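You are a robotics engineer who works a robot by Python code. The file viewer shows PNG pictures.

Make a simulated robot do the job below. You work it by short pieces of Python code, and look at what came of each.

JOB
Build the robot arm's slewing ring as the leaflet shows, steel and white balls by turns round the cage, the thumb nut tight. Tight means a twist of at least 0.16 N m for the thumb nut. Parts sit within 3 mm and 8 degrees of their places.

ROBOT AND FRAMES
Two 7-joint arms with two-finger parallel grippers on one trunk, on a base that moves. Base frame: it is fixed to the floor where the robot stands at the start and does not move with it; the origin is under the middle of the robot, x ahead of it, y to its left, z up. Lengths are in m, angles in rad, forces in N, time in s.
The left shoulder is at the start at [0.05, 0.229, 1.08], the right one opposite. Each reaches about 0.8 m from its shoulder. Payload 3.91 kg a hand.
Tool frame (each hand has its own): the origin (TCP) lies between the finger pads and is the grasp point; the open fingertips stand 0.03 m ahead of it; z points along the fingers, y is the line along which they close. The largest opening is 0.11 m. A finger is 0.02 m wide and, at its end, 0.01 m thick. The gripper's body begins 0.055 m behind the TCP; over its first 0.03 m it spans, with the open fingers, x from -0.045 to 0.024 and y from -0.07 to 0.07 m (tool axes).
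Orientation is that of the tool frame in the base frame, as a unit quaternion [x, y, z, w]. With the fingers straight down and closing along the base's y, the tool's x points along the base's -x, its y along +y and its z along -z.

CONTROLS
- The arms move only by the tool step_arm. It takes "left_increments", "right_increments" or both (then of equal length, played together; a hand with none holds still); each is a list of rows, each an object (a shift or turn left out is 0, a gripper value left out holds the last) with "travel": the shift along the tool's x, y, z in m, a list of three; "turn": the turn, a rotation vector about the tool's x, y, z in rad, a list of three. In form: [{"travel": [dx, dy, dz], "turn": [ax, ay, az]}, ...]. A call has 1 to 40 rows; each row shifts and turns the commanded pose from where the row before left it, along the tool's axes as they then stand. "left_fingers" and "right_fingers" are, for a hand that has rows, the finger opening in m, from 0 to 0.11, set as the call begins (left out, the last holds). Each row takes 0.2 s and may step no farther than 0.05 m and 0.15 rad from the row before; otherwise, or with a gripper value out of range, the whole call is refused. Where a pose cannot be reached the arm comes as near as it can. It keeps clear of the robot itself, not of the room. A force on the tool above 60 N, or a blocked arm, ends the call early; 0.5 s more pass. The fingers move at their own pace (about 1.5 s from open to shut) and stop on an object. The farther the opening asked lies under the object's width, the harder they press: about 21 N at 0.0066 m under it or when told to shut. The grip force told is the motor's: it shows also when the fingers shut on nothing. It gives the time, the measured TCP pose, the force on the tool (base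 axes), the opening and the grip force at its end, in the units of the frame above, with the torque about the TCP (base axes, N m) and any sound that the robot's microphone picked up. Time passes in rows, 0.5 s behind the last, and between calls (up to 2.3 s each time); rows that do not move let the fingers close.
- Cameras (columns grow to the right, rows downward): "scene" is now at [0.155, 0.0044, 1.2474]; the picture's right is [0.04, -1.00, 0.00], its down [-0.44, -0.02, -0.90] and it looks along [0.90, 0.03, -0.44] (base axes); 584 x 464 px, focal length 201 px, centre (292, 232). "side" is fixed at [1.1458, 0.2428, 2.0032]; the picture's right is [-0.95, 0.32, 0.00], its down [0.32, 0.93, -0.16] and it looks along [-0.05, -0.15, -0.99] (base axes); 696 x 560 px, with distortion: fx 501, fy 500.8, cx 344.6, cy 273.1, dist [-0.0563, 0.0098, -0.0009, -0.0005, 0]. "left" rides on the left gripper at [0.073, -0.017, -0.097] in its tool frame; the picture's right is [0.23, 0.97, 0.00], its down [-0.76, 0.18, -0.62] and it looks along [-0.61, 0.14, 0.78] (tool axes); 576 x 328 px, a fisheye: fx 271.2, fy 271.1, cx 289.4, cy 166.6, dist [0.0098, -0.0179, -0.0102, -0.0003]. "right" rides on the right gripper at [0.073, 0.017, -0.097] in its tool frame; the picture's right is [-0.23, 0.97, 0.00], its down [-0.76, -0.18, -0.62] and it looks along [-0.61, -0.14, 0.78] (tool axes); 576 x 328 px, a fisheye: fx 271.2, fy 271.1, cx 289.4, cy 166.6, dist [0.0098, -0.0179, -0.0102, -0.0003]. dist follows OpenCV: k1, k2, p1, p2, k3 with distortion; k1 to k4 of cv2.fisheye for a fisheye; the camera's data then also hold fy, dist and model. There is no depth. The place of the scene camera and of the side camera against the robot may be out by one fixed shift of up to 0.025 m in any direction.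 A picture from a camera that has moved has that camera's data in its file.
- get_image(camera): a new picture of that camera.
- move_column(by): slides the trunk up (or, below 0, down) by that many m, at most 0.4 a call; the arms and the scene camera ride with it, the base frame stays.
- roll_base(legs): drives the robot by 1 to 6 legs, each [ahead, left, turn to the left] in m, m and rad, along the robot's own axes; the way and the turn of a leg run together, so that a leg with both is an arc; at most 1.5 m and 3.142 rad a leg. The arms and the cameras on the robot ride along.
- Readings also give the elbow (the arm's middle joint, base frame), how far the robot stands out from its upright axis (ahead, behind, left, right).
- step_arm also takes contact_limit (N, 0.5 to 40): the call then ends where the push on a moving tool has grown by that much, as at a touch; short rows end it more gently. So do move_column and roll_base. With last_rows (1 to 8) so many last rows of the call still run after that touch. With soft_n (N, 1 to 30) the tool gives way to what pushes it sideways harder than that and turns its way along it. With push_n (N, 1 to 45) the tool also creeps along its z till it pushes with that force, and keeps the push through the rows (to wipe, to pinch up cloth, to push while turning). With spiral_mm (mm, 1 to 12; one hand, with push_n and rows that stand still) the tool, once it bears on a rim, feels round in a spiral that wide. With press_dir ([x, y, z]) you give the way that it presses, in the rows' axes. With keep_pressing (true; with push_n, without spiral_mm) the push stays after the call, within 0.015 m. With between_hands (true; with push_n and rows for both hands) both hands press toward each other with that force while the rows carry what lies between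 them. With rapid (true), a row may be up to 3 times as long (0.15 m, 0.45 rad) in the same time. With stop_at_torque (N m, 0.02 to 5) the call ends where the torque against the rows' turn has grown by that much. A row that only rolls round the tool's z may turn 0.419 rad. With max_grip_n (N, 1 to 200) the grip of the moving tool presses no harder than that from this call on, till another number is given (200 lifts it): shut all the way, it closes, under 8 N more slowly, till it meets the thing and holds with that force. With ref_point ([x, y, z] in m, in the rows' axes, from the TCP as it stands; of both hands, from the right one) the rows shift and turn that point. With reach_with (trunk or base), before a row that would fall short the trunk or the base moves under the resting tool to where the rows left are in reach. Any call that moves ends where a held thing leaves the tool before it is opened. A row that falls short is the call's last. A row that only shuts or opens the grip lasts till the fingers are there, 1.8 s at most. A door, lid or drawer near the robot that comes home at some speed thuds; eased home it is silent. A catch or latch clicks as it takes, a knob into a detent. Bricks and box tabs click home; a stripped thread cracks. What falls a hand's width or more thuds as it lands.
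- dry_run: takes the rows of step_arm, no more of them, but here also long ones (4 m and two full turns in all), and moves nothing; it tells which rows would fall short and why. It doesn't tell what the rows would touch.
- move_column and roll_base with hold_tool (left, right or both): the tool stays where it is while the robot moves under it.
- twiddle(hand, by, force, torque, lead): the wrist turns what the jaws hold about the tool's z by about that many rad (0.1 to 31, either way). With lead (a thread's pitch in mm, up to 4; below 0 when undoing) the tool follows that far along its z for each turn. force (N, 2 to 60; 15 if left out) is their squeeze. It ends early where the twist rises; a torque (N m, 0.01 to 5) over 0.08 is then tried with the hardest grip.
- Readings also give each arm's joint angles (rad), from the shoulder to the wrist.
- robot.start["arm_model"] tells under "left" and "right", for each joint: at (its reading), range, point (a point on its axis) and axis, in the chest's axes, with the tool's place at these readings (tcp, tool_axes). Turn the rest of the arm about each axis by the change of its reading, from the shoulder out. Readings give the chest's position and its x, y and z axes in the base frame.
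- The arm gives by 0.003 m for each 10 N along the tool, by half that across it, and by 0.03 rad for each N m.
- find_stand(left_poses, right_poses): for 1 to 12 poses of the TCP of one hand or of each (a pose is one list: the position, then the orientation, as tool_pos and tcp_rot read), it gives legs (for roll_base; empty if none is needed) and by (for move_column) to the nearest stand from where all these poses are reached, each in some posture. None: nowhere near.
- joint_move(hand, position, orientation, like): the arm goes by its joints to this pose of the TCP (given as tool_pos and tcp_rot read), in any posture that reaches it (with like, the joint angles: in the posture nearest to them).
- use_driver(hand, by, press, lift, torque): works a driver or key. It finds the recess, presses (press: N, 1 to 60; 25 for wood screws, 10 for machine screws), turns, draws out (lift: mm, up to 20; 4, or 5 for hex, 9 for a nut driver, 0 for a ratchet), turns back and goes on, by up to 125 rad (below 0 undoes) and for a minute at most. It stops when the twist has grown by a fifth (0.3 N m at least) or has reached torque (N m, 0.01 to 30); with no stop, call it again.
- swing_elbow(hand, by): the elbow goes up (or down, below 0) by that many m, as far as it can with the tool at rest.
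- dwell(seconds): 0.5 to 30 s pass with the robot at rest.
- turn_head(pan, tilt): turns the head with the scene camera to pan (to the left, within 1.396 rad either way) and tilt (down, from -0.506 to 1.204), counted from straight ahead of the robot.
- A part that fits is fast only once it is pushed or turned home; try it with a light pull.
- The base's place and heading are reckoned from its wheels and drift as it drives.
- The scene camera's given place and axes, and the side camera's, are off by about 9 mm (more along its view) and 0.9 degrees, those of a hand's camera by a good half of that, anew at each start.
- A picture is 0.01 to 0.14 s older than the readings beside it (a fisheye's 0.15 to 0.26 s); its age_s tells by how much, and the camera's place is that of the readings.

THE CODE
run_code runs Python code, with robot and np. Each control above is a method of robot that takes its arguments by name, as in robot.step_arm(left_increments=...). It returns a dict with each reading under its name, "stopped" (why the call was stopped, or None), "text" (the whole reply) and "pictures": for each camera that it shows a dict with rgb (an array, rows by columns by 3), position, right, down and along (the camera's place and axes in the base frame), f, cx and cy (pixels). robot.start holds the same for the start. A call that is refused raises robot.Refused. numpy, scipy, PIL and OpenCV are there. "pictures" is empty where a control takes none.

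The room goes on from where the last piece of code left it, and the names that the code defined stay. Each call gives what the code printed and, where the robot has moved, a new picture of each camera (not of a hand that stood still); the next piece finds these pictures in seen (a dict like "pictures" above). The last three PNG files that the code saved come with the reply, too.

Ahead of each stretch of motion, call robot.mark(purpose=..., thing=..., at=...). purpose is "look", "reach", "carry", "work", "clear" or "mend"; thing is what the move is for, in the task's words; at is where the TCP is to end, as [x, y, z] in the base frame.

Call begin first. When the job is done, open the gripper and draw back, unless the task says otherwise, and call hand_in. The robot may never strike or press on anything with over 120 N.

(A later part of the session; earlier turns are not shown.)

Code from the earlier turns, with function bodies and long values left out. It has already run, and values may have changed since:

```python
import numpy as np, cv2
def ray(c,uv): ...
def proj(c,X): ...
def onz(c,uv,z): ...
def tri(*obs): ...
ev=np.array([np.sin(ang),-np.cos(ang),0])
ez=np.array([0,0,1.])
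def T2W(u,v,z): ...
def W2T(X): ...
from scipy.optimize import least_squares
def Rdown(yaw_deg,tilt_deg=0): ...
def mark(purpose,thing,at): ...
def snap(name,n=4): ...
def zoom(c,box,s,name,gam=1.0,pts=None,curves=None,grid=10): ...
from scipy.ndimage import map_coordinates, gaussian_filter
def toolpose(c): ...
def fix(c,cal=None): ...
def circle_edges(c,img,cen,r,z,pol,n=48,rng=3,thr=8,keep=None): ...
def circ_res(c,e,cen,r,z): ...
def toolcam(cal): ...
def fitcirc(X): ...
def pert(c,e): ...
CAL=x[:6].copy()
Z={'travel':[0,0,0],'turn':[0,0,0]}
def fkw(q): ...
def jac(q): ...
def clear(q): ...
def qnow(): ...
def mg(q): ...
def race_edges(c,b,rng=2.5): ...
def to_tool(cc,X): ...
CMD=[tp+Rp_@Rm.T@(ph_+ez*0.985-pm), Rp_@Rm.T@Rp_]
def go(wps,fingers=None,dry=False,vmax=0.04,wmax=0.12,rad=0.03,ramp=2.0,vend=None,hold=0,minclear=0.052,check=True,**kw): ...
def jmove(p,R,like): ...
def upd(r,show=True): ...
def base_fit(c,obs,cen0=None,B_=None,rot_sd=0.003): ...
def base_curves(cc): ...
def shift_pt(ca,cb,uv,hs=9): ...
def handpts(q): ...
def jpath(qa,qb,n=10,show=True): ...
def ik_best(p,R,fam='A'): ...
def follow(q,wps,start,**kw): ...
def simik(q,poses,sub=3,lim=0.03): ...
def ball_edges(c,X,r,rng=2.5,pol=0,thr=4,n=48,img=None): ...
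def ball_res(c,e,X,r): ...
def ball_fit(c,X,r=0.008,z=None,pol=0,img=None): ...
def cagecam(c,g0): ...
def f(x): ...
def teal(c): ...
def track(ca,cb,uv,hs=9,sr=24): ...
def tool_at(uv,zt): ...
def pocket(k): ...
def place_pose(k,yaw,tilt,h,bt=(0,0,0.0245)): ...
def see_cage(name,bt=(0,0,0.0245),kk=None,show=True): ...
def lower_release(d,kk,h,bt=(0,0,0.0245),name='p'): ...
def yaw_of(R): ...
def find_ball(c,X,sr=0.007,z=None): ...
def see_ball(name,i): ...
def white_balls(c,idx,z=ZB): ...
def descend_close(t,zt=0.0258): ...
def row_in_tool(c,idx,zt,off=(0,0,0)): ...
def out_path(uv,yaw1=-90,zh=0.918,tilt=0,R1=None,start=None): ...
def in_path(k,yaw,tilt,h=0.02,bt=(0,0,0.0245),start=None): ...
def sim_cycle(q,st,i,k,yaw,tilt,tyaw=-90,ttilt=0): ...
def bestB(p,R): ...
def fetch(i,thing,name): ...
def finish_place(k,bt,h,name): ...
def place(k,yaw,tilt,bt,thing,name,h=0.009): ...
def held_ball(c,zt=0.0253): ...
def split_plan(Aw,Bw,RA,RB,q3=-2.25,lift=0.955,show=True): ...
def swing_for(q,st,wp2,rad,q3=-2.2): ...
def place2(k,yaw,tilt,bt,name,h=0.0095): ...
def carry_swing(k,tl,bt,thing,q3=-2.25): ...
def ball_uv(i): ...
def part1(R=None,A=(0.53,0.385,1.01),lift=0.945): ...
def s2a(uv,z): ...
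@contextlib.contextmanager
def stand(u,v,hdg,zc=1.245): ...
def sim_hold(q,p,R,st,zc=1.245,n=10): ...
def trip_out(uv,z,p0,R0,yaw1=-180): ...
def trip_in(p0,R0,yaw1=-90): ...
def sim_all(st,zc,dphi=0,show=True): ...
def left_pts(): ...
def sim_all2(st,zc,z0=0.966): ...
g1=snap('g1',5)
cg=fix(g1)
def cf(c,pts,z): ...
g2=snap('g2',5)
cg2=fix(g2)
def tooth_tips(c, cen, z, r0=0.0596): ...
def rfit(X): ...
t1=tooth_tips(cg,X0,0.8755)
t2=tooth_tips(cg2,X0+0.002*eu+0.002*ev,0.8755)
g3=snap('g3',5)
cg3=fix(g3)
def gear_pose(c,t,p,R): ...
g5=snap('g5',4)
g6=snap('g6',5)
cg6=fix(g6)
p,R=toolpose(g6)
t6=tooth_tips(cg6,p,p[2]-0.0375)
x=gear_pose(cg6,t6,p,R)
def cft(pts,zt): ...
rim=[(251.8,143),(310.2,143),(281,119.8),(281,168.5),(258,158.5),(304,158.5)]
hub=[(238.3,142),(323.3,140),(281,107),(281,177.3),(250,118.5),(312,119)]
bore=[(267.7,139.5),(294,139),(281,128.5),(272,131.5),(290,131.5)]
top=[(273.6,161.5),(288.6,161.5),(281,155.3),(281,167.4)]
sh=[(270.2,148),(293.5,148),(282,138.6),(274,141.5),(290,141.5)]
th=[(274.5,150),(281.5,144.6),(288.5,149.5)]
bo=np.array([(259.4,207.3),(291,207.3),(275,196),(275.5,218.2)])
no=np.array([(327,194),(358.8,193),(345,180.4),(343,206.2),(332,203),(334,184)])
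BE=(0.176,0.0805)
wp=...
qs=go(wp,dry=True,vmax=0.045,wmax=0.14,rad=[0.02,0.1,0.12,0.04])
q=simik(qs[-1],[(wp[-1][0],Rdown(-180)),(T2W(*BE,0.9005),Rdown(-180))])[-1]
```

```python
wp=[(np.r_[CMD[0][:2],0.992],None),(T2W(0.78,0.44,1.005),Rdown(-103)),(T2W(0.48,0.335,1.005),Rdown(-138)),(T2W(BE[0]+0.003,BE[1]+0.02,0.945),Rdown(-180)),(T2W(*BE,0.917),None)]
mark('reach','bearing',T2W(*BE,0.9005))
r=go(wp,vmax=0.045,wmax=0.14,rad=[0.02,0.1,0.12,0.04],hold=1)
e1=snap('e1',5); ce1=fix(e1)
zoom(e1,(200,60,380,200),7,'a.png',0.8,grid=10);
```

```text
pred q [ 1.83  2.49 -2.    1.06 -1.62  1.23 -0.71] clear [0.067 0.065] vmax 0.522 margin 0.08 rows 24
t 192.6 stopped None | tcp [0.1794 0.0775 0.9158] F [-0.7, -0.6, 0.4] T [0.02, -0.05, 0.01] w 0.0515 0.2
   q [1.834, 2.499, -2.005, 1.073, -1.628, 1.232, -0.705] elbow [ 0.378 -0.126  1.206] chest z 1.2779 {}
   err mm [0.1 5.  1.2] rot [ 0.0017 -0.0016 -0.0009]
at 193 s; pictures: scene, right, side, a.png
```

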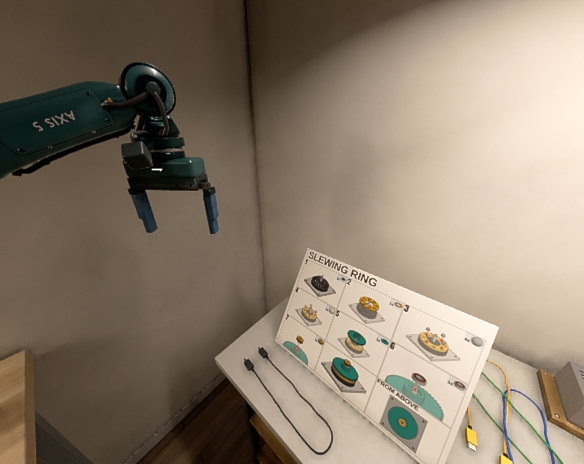

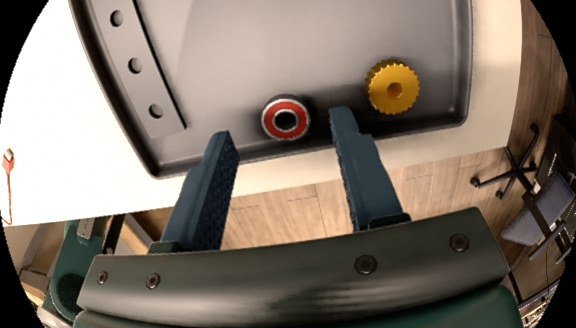

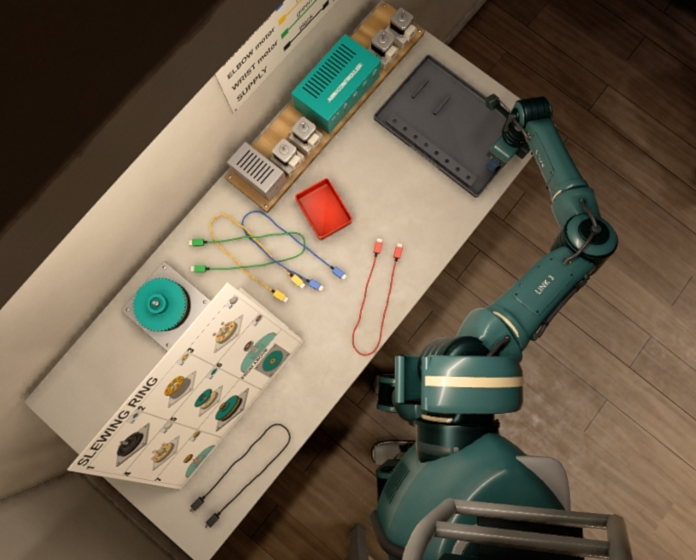

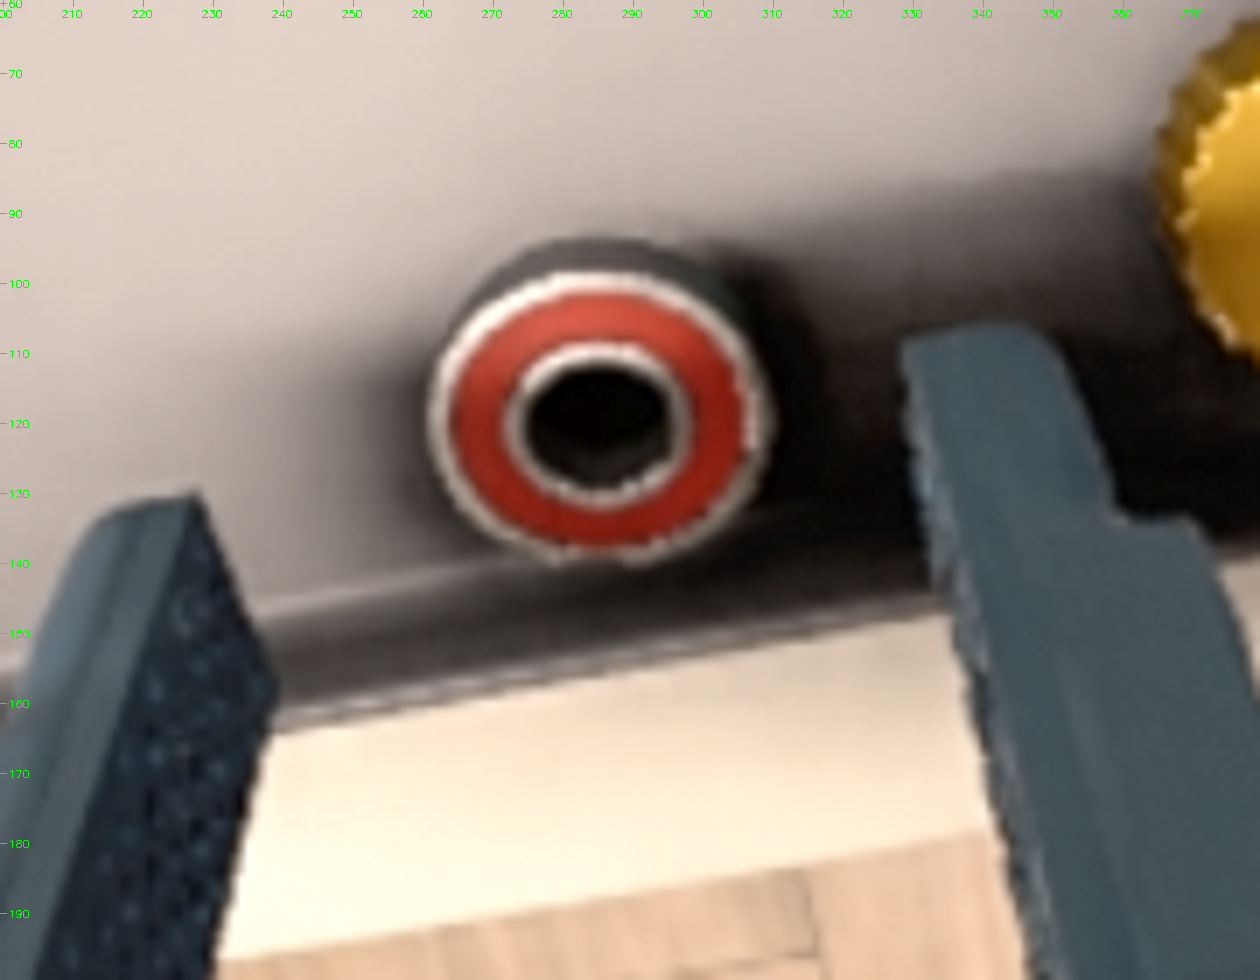

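```python
tcm=toolcam(CAL)
def tfit(rgbimg,cen,r,zt,pol,rng=2.5,thr=4,n=72,keep=None):
    # circle in the tool frame at depth zt
    for it in range(2):
        e=circle_edges(tcm,rgbimg,cen,r,zt,pol,n=n,rng=rng,thr=thr,keep=keep); cen,r=rfit(onz(tcm,e,zt))
    return cen,r,e
def red(c): a=c['rgb'].astype(float); return a[...,0]-a[...,1]
L=e1['rgb'][...,1].astype(float)
for zt in (0.039,0.041,0.043):
    c0_=tool_at((285.4,119.5),zt)
    co,ro,eo=tfit(L,c0_,0.014*(zt+0.097)/0.138,zt,-1,rng=1.5); cs,rs,es=tfit(red(e1),c0_,0.0123,zt,-1); ci,ri,ei=tfit(L,c0_,0.006,zt,1,rng=1.5); cs2,rs2,_=tfit(red(e1),c0_,0.0078,zt,1)
    print(zt,'outer',(co*1000).round(2),round(ro*1000,2),'seal',(cs*1000).round(2),round(rs*1000,2),round(rs2*1000,2),'bore',(ci*1000).round(2),round(ri*1000,2))
    for h in (0.007,0.008): print('    bottom edge r',h,round(np.linalg.norm(tool_at((285.5,93.2),zt+h)[:2]-co)*1000,2))
p,R=toolpose(e1); print(W2T(p),W2T(fkw(qnow())[0]),W2T(CMD[0]))
# triangulation with earlier views
print(W2T(tri((ce1,(285.4,119.5)),(cg,(275.2,207.3)))[0]),W2T(tri((ce1,(285.4,119.5)),(cg2,(272.4,230.4)))[0]))
zoom(e1,(350,45,440,125),10,'a.png',0.8,grid=10);
```

```text
0.039 outer [2.93 2.66] 13.31 seal [3.13 2.74] 11.45 7.55 bore [2.96 2.63] 5.88
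    bottom edge r 0.007 13.27
    bottom edge r 0.008 12.84
0.041 outer [1.88 2.38] 13.51 seal [2.08 2.46] 11.62 7.66 bore [1.91 2.35] 5.97
    bottom edge r 0.007 13.51
    bottom edge r 0.008 13.09
0.043 outer [0.82 2.1 ] 13.71 seal [1.03 2.18] 11.8 7.78 bore [0.86 2.07] 6.06
    bottom edge r 0.007 13.76
    bottom edge r 0.008 13.34
[0.1788 0.0763 0.9182] [0.179  0.0763 0.9173] [0.176  0.0805 0.917 ]
[0.1761 0.0751 0.871 ] [0.178  0.0749 0.8693]
at 193 s; pictures: a.png
```

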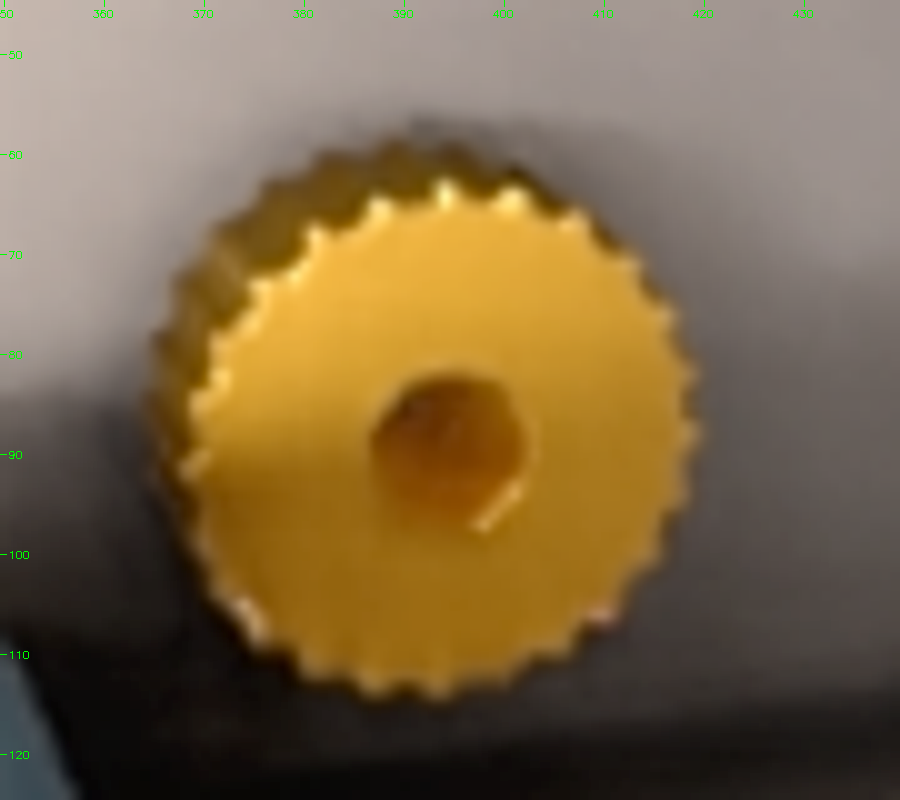

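```python
cams=[cg,cg2,cg3,ce1]; raws=[g1,g2,g3,e1]
# better positions: mean of the three noisy readings where I have them
meanp=[T2W(0.1438,0.1753,0.9449),T2W(0.1444,0.1766,0.9194),T2W(0.1421,0.1774,0.9115),T2W(0.1791,0.0767,0.9171)]
cams=[dict(c,position=c['position']+m-toolpose(w)[0]) for c,w,m in zip(cams,raws,meanp)]
Hs=[T2W(0.2515,0.134+0.032*k,0.869) for k in range(5)]
obsH=[]
for i,c in enumerate(cams):
    G=c['rgb'][...,1].astype(float); Gs=gaussian_filter(G,2.0)
    for k,Hh in enumerate(Hs):
        uv=proj(c,Hh)
        if not(8<uv[1]<235 and 40<uv[0]<560): continue
        x0,y0=np.round(uv).astype(int); w=Gs[max(y0-7,0):y0+8,x0-7:x0+8]; j=np.unravel_index(w.argmin(),w.shape); uv=np.array([x0-7+j[1],max(y0-7,0)+j[0]],float)
        cen=onz(c,uv,0.869)[:2]; rr=0.0052
        for it in range(3):
            e=circle_edges(c,G,cen,rr,0.869,1,n=36,rng=2.5 if it==0 else 1.2,thr=3); cen,rr=rfit(onz(c,e,0.869))
        obsH.append((i,k,proj(c,np.r_[cen,0.869]),rr,len(e)))
for o in obsH: print(o[0],o[1],o[2].round(1),round(o[3]*1000,2),o[4])
bobs=[]
for c,uv in zip(cams,[(275.2,207.3),(272.4,230.4),(270.5,239),(285.4,119.5)]):
    cen=onz(c,uv,0.874)[:2]; rr=0.0118
    for it in range(2):
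        e=circle_edges(c,red(c),cen,rr,0.874,-1,n=48,rng=1.5,thr=8); cen,rr=rfit(onz(c,e,0.874))
    bobs.append(e); print(proj(c,np.r_[cen,0.874]).round(2),rr,len(e))
```

```text
0 0 [172.8 171.5] 4.8 36
0 1 [155.8 141.3] 4.88 36
0 2 [138.3 107.5] 4.94 36
0 3 [121.2  70.9] 4.98 36
0 4 [105.9  33.1] 5.01 36
1 0 [161.3 193.6] 4.94 36
1 1 [141.3 162.5] 4.91 36
1 2 [120.4 126.6] 5.01 36
1 3 [100.   86.8] 4.99 36
1 4 [82.2 45.2] 5.02 36
2 0 [156.8 201.5] 4.95 36
2 1 [135.9 170.5] 4.98 36
2 2 [114.  134.4] 4.96 36
2 3 [92.5 93.8] 5.03 36
2 4 [73.9 51.2] 5.06 36
3 0 [130.6  68. ] 4.34 10
3 1 [114.6  19.4] 4.21 14
[275.28 207.57] 0.011874652461306322 48
[272.64 231.03] 0.011915902078820909 48
[270.28 239.34] 0.011724358905420123 39
[285.13 120.03] 0.011802683117418559 48
at 193 s; pictures: none, as the robot has not moved
```

```python
obsH=[o for o in obsH if o[0]<3]
c=cams[3]; G=c['rgb'][...,1].astype(float)
for k,uv in ((-1,(156,111)),(0,(135,65.5)),(1,(116,17.5))):
    cen=onz(c,uv,0.869)[:2]; rr=0.005
    for it in range(3):
        e=circle_edges(c,G,cen,rr,0.869,1,n=36,rng=2.5 if it==0 else 1.2,thr=3); cen,rr=rfit(onz(c,e,0.869))
    obsH.append((3,k,proj(c,np.r_[cen,0.869]),rr,len(e))); print(obsH[-1])
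gt=[t1,t2]
def f(x):
    cs=[pert(c,x[6*i:6*i+6]) for i,c in enumerate(cams)]; y=x[24:]; out=[]
    for i in range(4): out+=[x[6*i:6*i+3]/0.001,x[6*i+3:6*i+6]/0.003]
    H0=y[:3]; d=np.r_[y[3:5],0]
    for i,k,uv,_,_ in obsH: out.append((proj(cs[i],H0+k*d)-uv)/0.25)
    for i,e in enumerate(bobs): out.append(circ_res(cs[i],e,y[5:7],y[8],y[7])/1.0)
    for i,t in enumerate(gt): out.append(circ_res(cs[i],t,y[9:11],y[12],y[11])/1.0)
    out.append([(y[12]-0.0604)/0.0004])
    return np.concatenate(out)
y0=np.r_[Hs[0],0.032*ev[:2],T2W(0.177,0.078,0.874),0.0118,T2W(0.141,0.176,0.874),0.0604]
s=least_squares(f,np.r_[np.zeros(24),y0],x_scale=0.001,loss='soft_l1'); y=s.x[24:]
print(s.cost,(s.x[:24].reshape(4,6)*1000).round(1)); print('holes',W2T(y[:3]),np.linalg.norm(y[3:5]),'bearing',W2T(y[5:8]),y[8],'gear',W2T(y[9:12]),y[12])
cc=pert(cams[3],s.x[18:24]); print('bearing in tool',(to_tool(cc,y[5:8])*1000).round(2))
```

```text
(3, -1, array([155.3882, 111.0786]), np.float64(0.005090134665022199), 36)
(3, 0, array([134.5746,  65.4589]), np.float64(0.005081623926305506), 36)
(3, 1, array([116.2074,  18.0598]), np.float64(0.005098229223139691), 36)
11.709069079068147 [[ 0.6  0.1  1.1 -1.9 -4.8 -1.1]
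 [-0.3 -0.3 -0.5 -0.4  0.7  0.3]
 [ 0.1 -0.1 -0.4 -0.6  0.6  0.5]
 [-0.3  0.3  0.1  0.3  0.2  0. ]]
holes [0.2556 0.1332 0.8668] 0.03247786226333289 bearing [0.1775 0.0749 0.8696] 0.012203926555575182 gear [0.1409 0.1771 0.8737] 0.06023408867046776
bearing in tool [-1.35  1.54 47.58]
at 193 s; pictures: none, as the robot has not moved
```

```python
tgt=CMD[0]+CMD[1]@np.array([-0.0008,0.0012,0.020])
r=go([(tgt,None)],vmax=0.008,ramp=1.2,hold=1)
e2=snap('e2',5)
def bearing_in_hand(c,zt=0.0255,guess=(0,0),show=True):
    L=c['rgb'][...,1].astype(float); out=[]
    for z_ in (zt-0.002,zt,zt+0.002):
        cs,rs,es=tfit(red(c),np.array(guess),0.012,z_,-1,rng=4,thr=8); co,ro,eo=tfit(L,cs,rs*1.162,z_,-1,rng=1.5); ci,ri,ei=tfit(L,cs,rs*0.514,z_,1,rng=1.5)
        print(round(z_,4),'seal',(cs*1000).round(2),round(rs*1000,2),'outer',(co*1000).round(2),round(ro*1000,2),'bore',(ci*1000).round(2),round(ri*1000,2)); out.append((cs,rs))
    if show: zoom(c,(220,80,350,200),8,'a.png',0.8,pts=es)
    return out
bearing_in_hand(e2); print(W2T(toolpose(e2)[0]),W2T(fkw(qnow())[0]))
```

```text
pred q [ 1.9   2.47 -2.05  0.99 -1.64  1.21 -0.74] clear [0.415 0.557] vmax 0.175 margin 0.09 rows 5
t 193.9 stopped None | tcp [0.1769 0.0772 0.8965] F [1.0, 0.7, 1.0] T [0.01, -0.01, 0.03] w 0.0515 0.1
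   q [1.885, 2.48, -2.054, 1.012, -1.635, 1.201, -0.731] elbow [ 0.379 -0.117  1.196] chest z 1.2779 {}
   err mm [0.9 4.1 0.1] rot [ 0.0037 -0.0007 -0.0011]
0.0235 seal [0.69 0.3 ] 11.71 outer [0.47 0.19] 13.69 bore [0.62 0.1 ] 6.14
0.0255 seal [-0.54 -0.06] 11.91 outer [-0.76 -0.17] 13.93 bore [-0.61 -0.27] 6.25
0.0275 seal [-1.77 -0.42] 12.12 outer [-2.   -0.53] 14.17 bore [-1.84 -0.63] 6.35
[0.1778 0.0767 0.8971] [0.1774 0.077  0.8973]
at 194 s; pictures: scene, right, side, a.png
```

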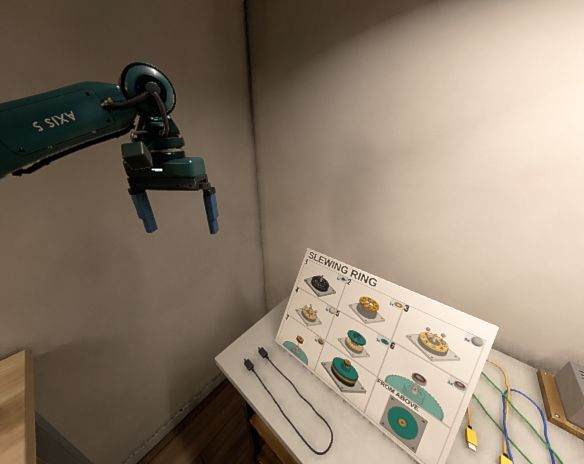

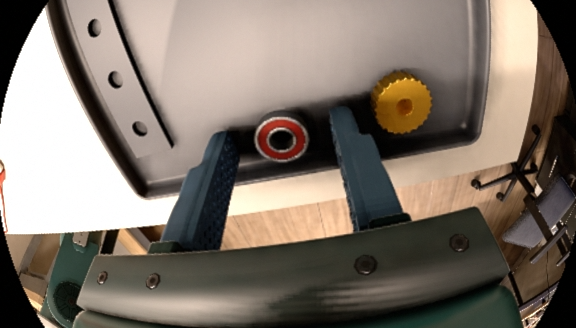

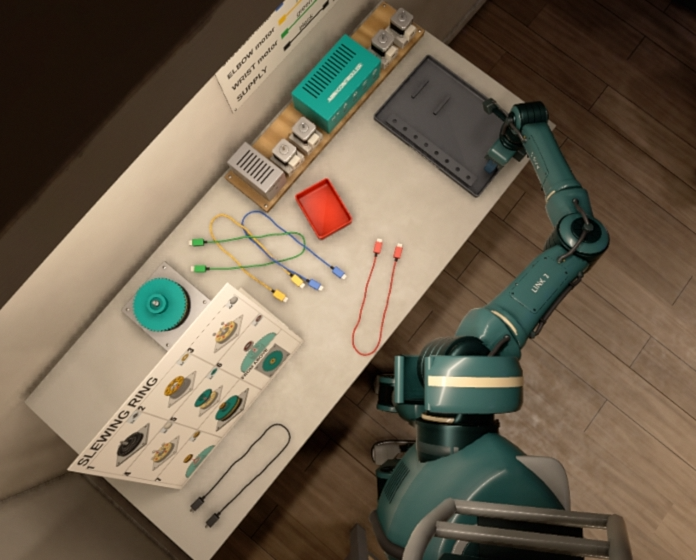

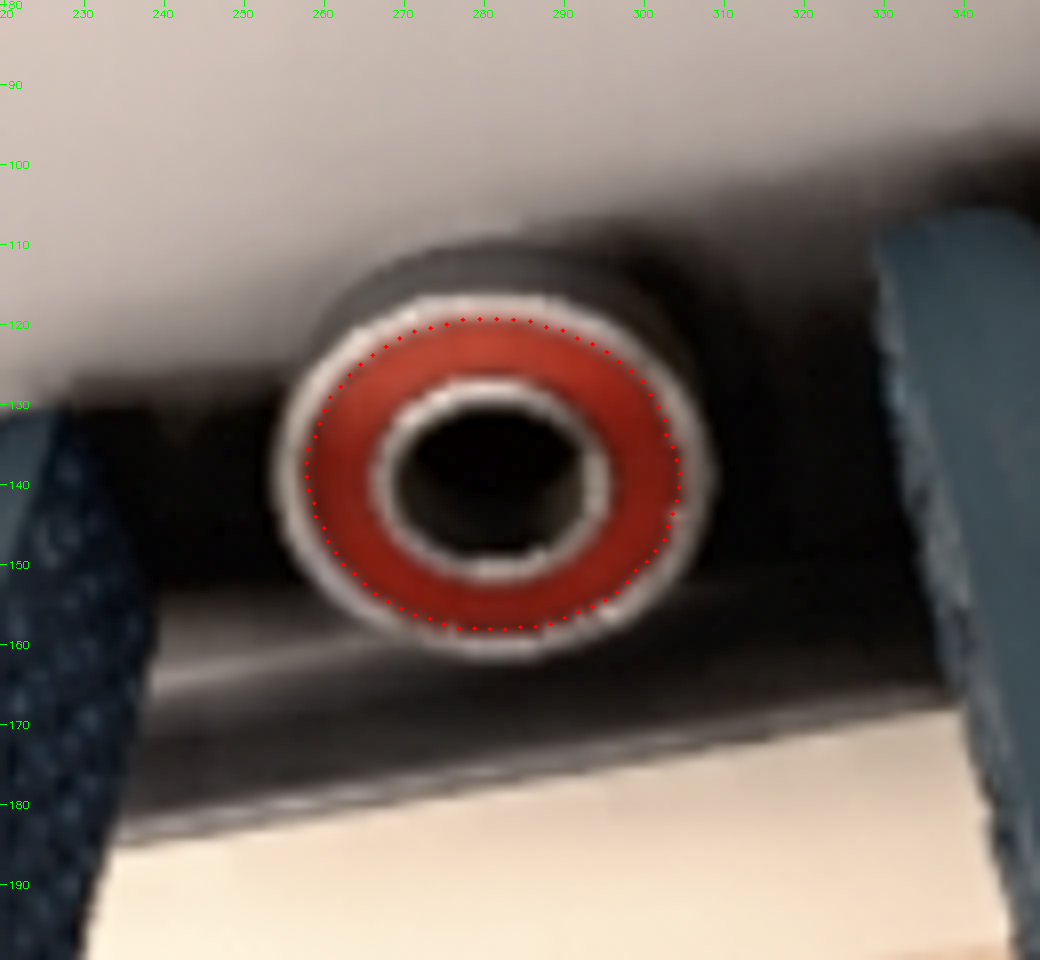

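```python
r=upd(robot.step_arm(right_increments=[Z],right_fingers=0.0,max_grip_n=30))
e3=snap('e3',5); bearing_in_hand(e3);
```

```text
t 194.7 stopped None | tcp [0.1768 0.0772 0.8964] F [0.1, -0.9, 0.3] T [0.0, -0.01, 0.03] w 0.0266 20.6
   q [1.885, 2.48, -2.054, 1.012, -1.635, 1.201, -0.731] elbow [ 0.379 -0.117  1.196] chest z 1.2779 {'right_mean force': [-0.07, -0.08, 0.22]}
0.0235 seal [0.34 0.28] 11.8 outer [0.25 0.09] 13.7 bore [0.32 0.19] 6.09
0.0255 seal [-0.89 -0.08] 12.0 outer [-0.98 -0.27] 13.94 bore [-0.92 -0.17] 6.19
0.0275 seal [-2.13 -0.44] 12.21 outer [-2.22 -0.64] 14.17 bore [-2.16 -0.53] 6.3
at 195 s; pictures: scene, right, side, a.png
```

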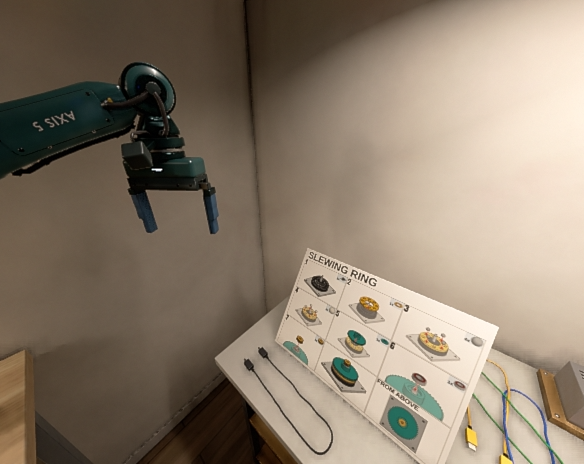

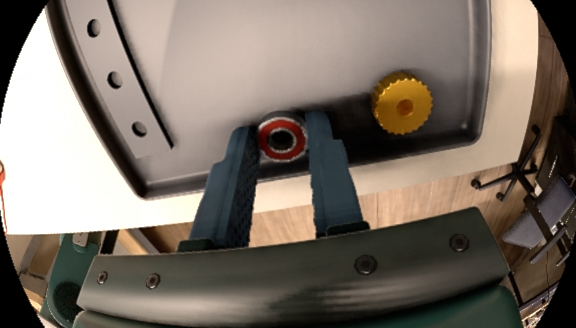

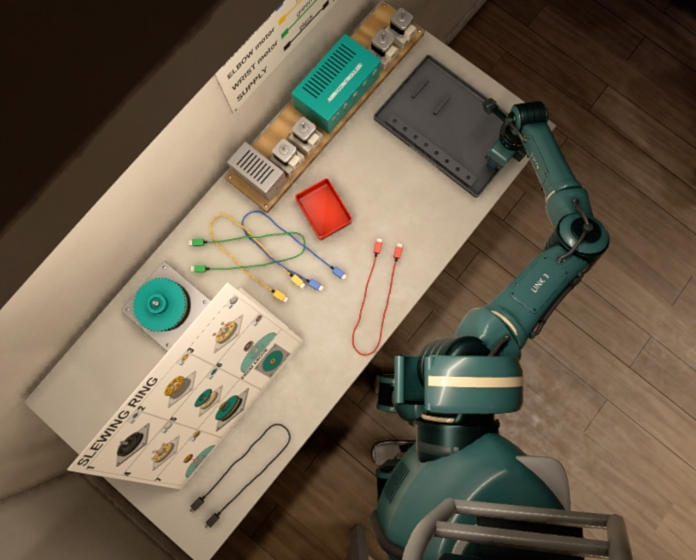

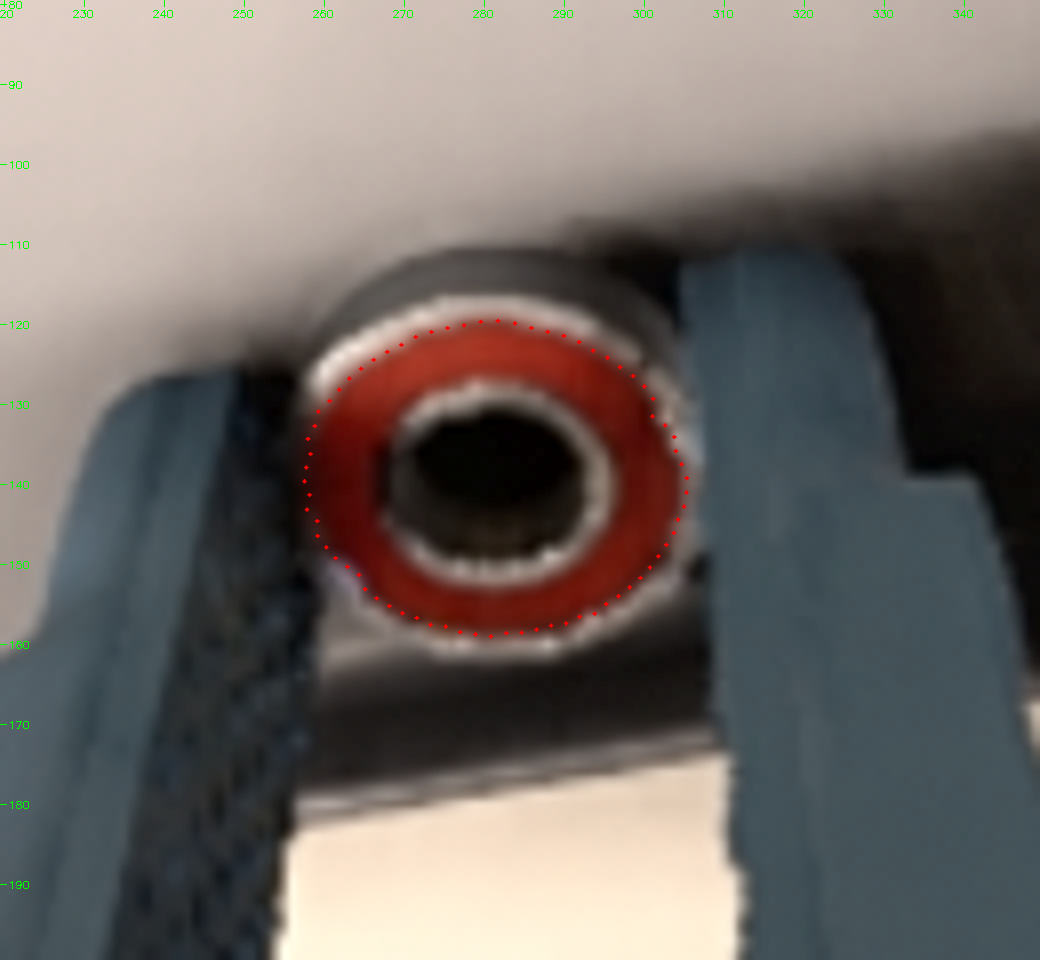

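```python
bx=(0.9333,0.4522)
hov=T2W(*bx,1.001)
mark('carry','bearing',T2W(*bx,0.960))
wp=[(np.r_[CMD[0][:2],0.945]+0.006*ev,None),(T2W(0.48,0.335,1.01),Rdown(-138)),(T2W(0.78,0.44,1.02),Rdown(-103)),(hov+[0,0,0.014],Rdown(-90)),(hov,None)]
r=go(wp,vmax=0.042,wmax=0.135,rad=[0.03,0.12,0.1,0.012],ramp=2.5,hold=1)
e4=snap('e4',5); print(clear(qnow()))
bearing_in_hand(e4,show=False); zoom(e4,(220,55,350,175),9,'a.png',0.8);
```

```text
pred q [ 1.53  0.51 -1.9   0.66 -1.31  1.33 -0.78] clear [0.096 0.061] vmax 0.522 margin 0.09 rows 26
t 200.3 stopped None | tcp [0.9364 0.4521 1.0011] F [0.5, 0.7, 0.0] T [0.01, -0.01, 0.04] w 0.0266 21.4
   q [1.494, 0.518, -1.808, 0.667, -1.393, 1.346, -0.77] elbow [0.741 0.232 1.257] chest z 1.2809 {}
   err mm [2.5 2.4 2.9] rot [-0.0007 -0.0021  0.0003]
(np.float64(0.09437883664325984), np.float64(0.079970646043445), np.float64(0.5214050899862896))
0.0235 seal [0.1  0.36] 12.15 outer [-0.1   0.45] 13.89 bore [0.15 0.23] 6.09
0.0255 seal [-1.14 -0.  ] 12.36 outer [-1.34  0.09] 14.13 bore [-1.09 -0.13] 6.19
0.0275 seal [-2.37 -0.38] 12.58 outer [-2.58 -0.27] 14.36 bore [-2.33 -0.49] 6.3
at 200 s; pictures: scene, right, side, a.png
```

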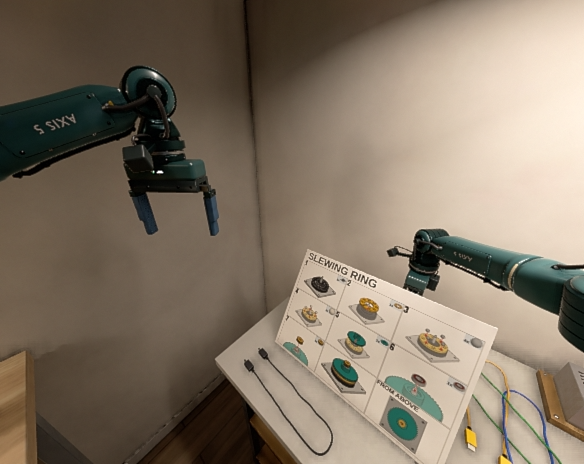

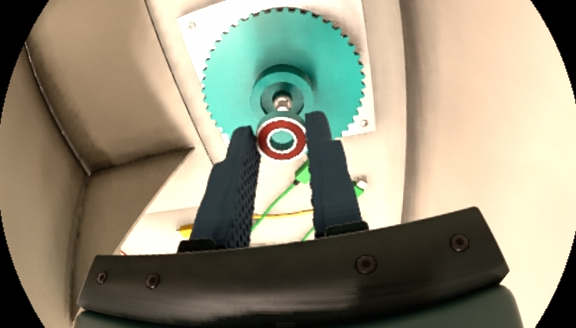

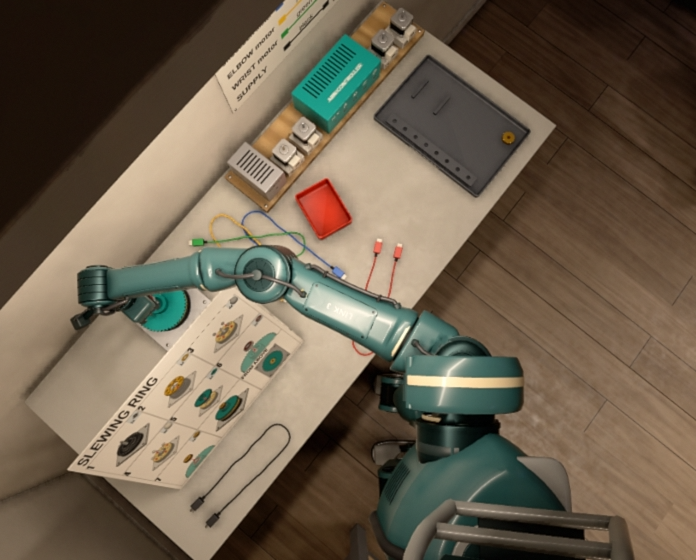

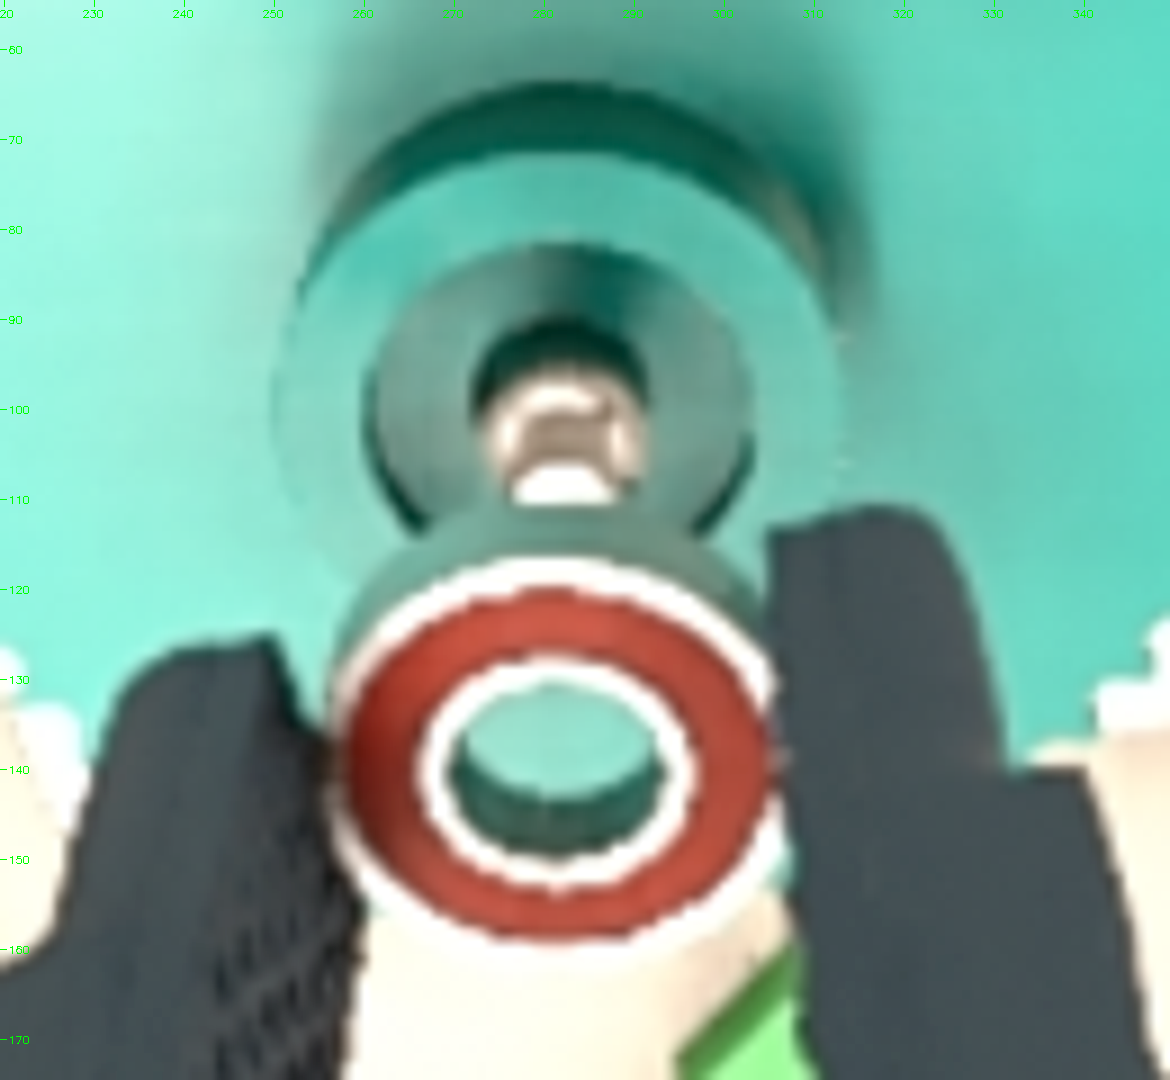

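```python
def gear_in_tool(c,zt):
    p,R=toolpose(c); cfx=fix(c); t=tooth_tips(cfx,p,p[2]-zt)
    n=R.T@(-ez); out=None
    def f(x):
        d=ray(tcm,t); X=tcm['position']+d*(((x-tcm['position'])@n)/(d@n))[:,None]
        return (np.linalg.norm(X-x,axis=1)-0.0603)*1000
    x=least_squares(f,[0,0,zt],loss='cauchy',f_scale=0.2,x_scale=0.001).x
    return x,len(t),n
print(gear_in_tool(g6,0.0383)); xg,nn,n=gear_in_tool(e4,0.0895); print(xg,nn,n)
zt_h=xg[2]-0.0187+0.0002
print('rim',cft([(259.8,99.5),(303.5,101),(281.7,81.2),(265.5,113),(298,113)],zt_h),'hub',cft([(281.5,71.3),(260,78.6),(303,78.7),(249.8,99),(313.2,101)],zt_h))
print('post top',cft([(282.3,105.8),(276.4,110),(288.2,110)],zt_h-0.0135),'sh',cft([(273.2,103),(291,103),(282.2,94.8)],zt_h-0.003))
print(W2T(toolpose(e4)[0]),W2T(fkw(qnow())[0]))
```

```text
(array([0.0001, 0.    , 0.0379]), 37, array([-0.    ,  0.0001,  1.    ]))
[-0.0005 -0.0009  0.0919] 35 [-0.0014 -0.0017  1.    ]
rim (array([-0.32, -1.02]), np.float64(14.36)) hub (array([-0.4 , -1.13]), np.float64(21.17))
post top (array([-1.33, -0.45]), np.float64(3.77)) sh (array([-0.39, -0.62]), np.float64(5.84))
[0.9367 0.4515 1.0039] [0.9355 0.4515 1.0021]
at 200 s; pictures: none, as the robot has not moved
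```

```python
d=CMD[1]@np.array([0.0001,-0.0007,0])
r=go([(CMD[0]+d+[0,0,-0.012],None),(CMD[0]+d+[0,0,-0.033],None)],vmax=0.009,rad=0.003,ramp=1.3,hold=1)
e5=snap('e5',5); print(clear(qnow())); xg,nn,n=gear_in_tool(e5,0.059); print(xg,nn,n)
bearing_in_hand(e5,show=False); zoom(e5,(225,70,340,180),9,'a.png',0.9);
```

```text
pred q [ 1.43  0.48 -1.81  0.59 -1.39  1.3  -0.81] clear [0.069 0.082] vmax 0.522 margin 0.56 rows 6
t 201.6 stopped None | tcp [0.9357 0.4493 0.9677] F [0.7, 0.1, -0.8] T [0.02, -0.01, 0.0] w 0.0266 20.8
   q [1.431, 0.49, -1.805, 0.618, -1.395, 1.293, -0.789] elbow [0.749 0.229 1.234] chest z 1.2809 {}
   err mm [1.1 3.2 1.1] rot [ 0.0004 -0.0006 -0.0004]
(np.float64(0.0699012179412305), np.float64(0.09232380255887945), np.float64(0.5190850981791044))
[0.0002 0.0017 0.0607] 39 [-0.0007  0.      1.    ]
0.0235 seal [0.16 0.44] 12.13 outer [-0.08  0.3 ] 13.91 bore [0.31 0.35] 6.18
0.0255 seal [-1.08  0.08] 12.33 outer [-1.33 -0.06] 14.15 bore [-0.93 -0.01] 6.29
0.0275 seal [-2.3  -0.26] 12.52 outer [-2.57 -0.42] 14.39 bore [-2.16 -0.37] 6.4
at 202 s; pictures: scene, right, side, a.png
```

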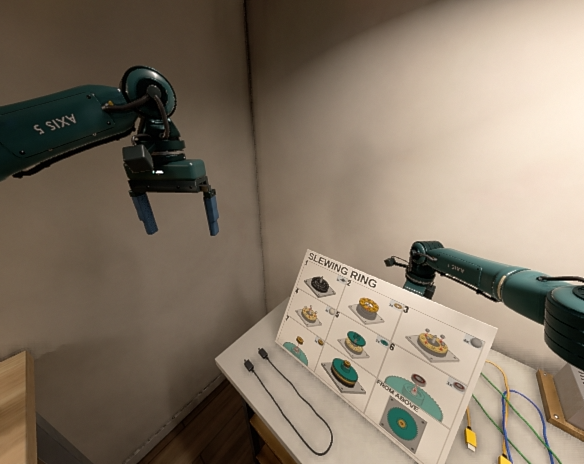

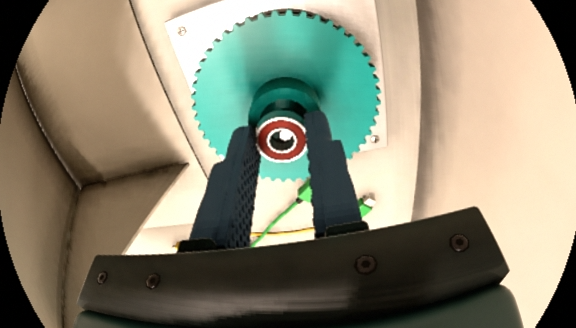

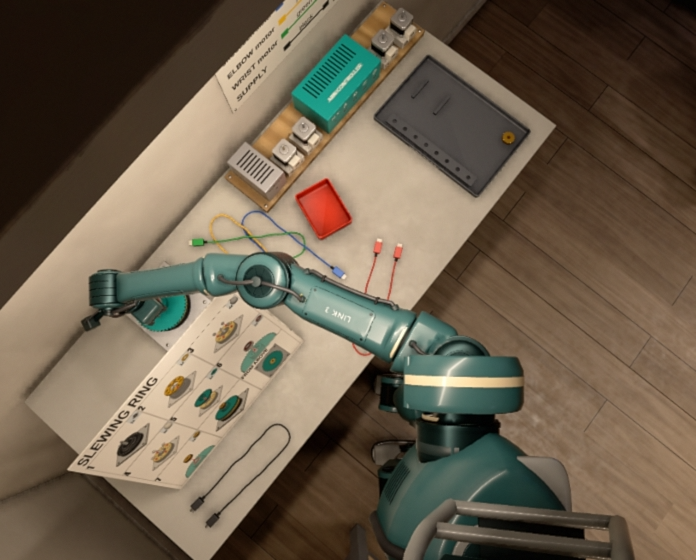

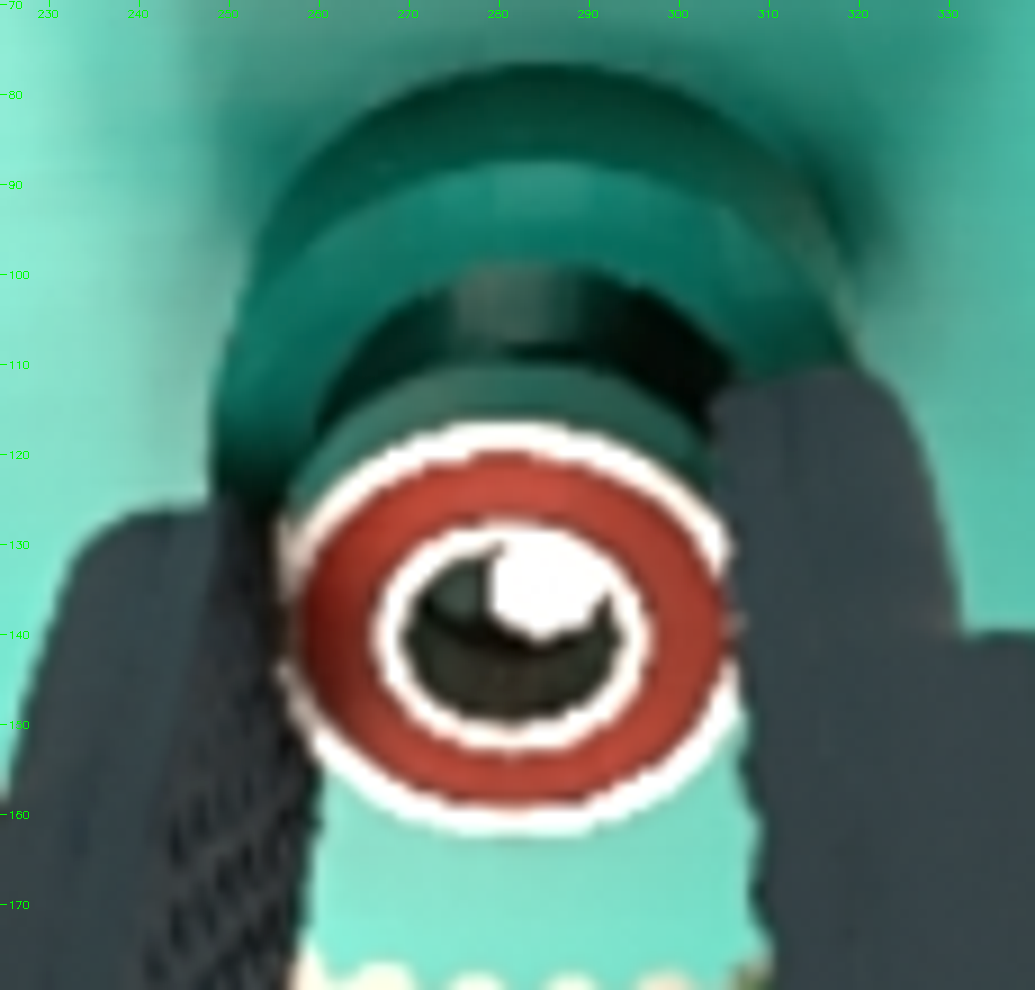

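```python
d=CMD[1]@np.array([0.0007,0.0016,0]); b0=CMD[0]+d
r=go([(b0+[0,0,-0.002],None),(b0+[0,0,-0.0135],None)],vmax=0.003,rad=0.001,ramp=1,contact_limit=5,minclear=0.05)
e6=snap('e6',5); print(clear(qnow())); xg,nn,n=gear_in_tool(e6,0.049); print(xg,nn,n, W2T(fkw(qnow())[0]))
bearing_in_hand(e6,show=False); zoom(e6,(225,70,340,180),9,'a.png',0.9);
```

```text
pred q [ 1.4   0.45 -1.8   0.52 -1.38  1.28 -0.84] clear [0.058 0.097] vmax 0.523 margin 0.49 rows 6
t 203.2 stopped stopped in row 6 (right hand): the force on the tool changed by as much as was asked; the commanded pose now lies on the row's line, as far along as the tool got | tcp [0.9369 0.451  0.9623] F [0.2, 0.3, 1.0] T [0.0, 0.02, -0.01] w 0.0263 21.1
   q [1.414, 0.468, -1.799, 0.569, -1.389, 1.286, -0.813] elbow [0.751 0.227 1.231] chest z 1.2809 {'stopped in row 6 (right hand)': "the force on the tool changed by as much as was asked; the commanded pose now lies on the row's line, as far along as the tool got"}
   err mm [1.  2.5 8.8] rot [ 0.0001 -0.0036 -0.0015]
(np.float64(0.06448344871346622), np.float64(0.0972231312838762), np.float64(0.5212616879667294))
[-0.0015 -0.0002  0.0502] 39 [-0.0031 -0.0018  1.    ] [0.9366 0.4514 0.9629]
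0.0235 seal [0.15 0.22] 12.84 outer [-0.   -0.06] 14.65 bore [0.38 0.17] 6.33
0.0255 seal [-1.09 -0.15] 13.07 outer [-1.25 -0.43] 14.9 bore [-0.85 -0.19] 6.44
0.0275 seal [-2.37 -0.51] 13.27 outer [-2.49 -0.8 ] 15.16 bore [-2.09 -0.56] 6.54
at 203 s; pictures: scene, right, side, a.png
```

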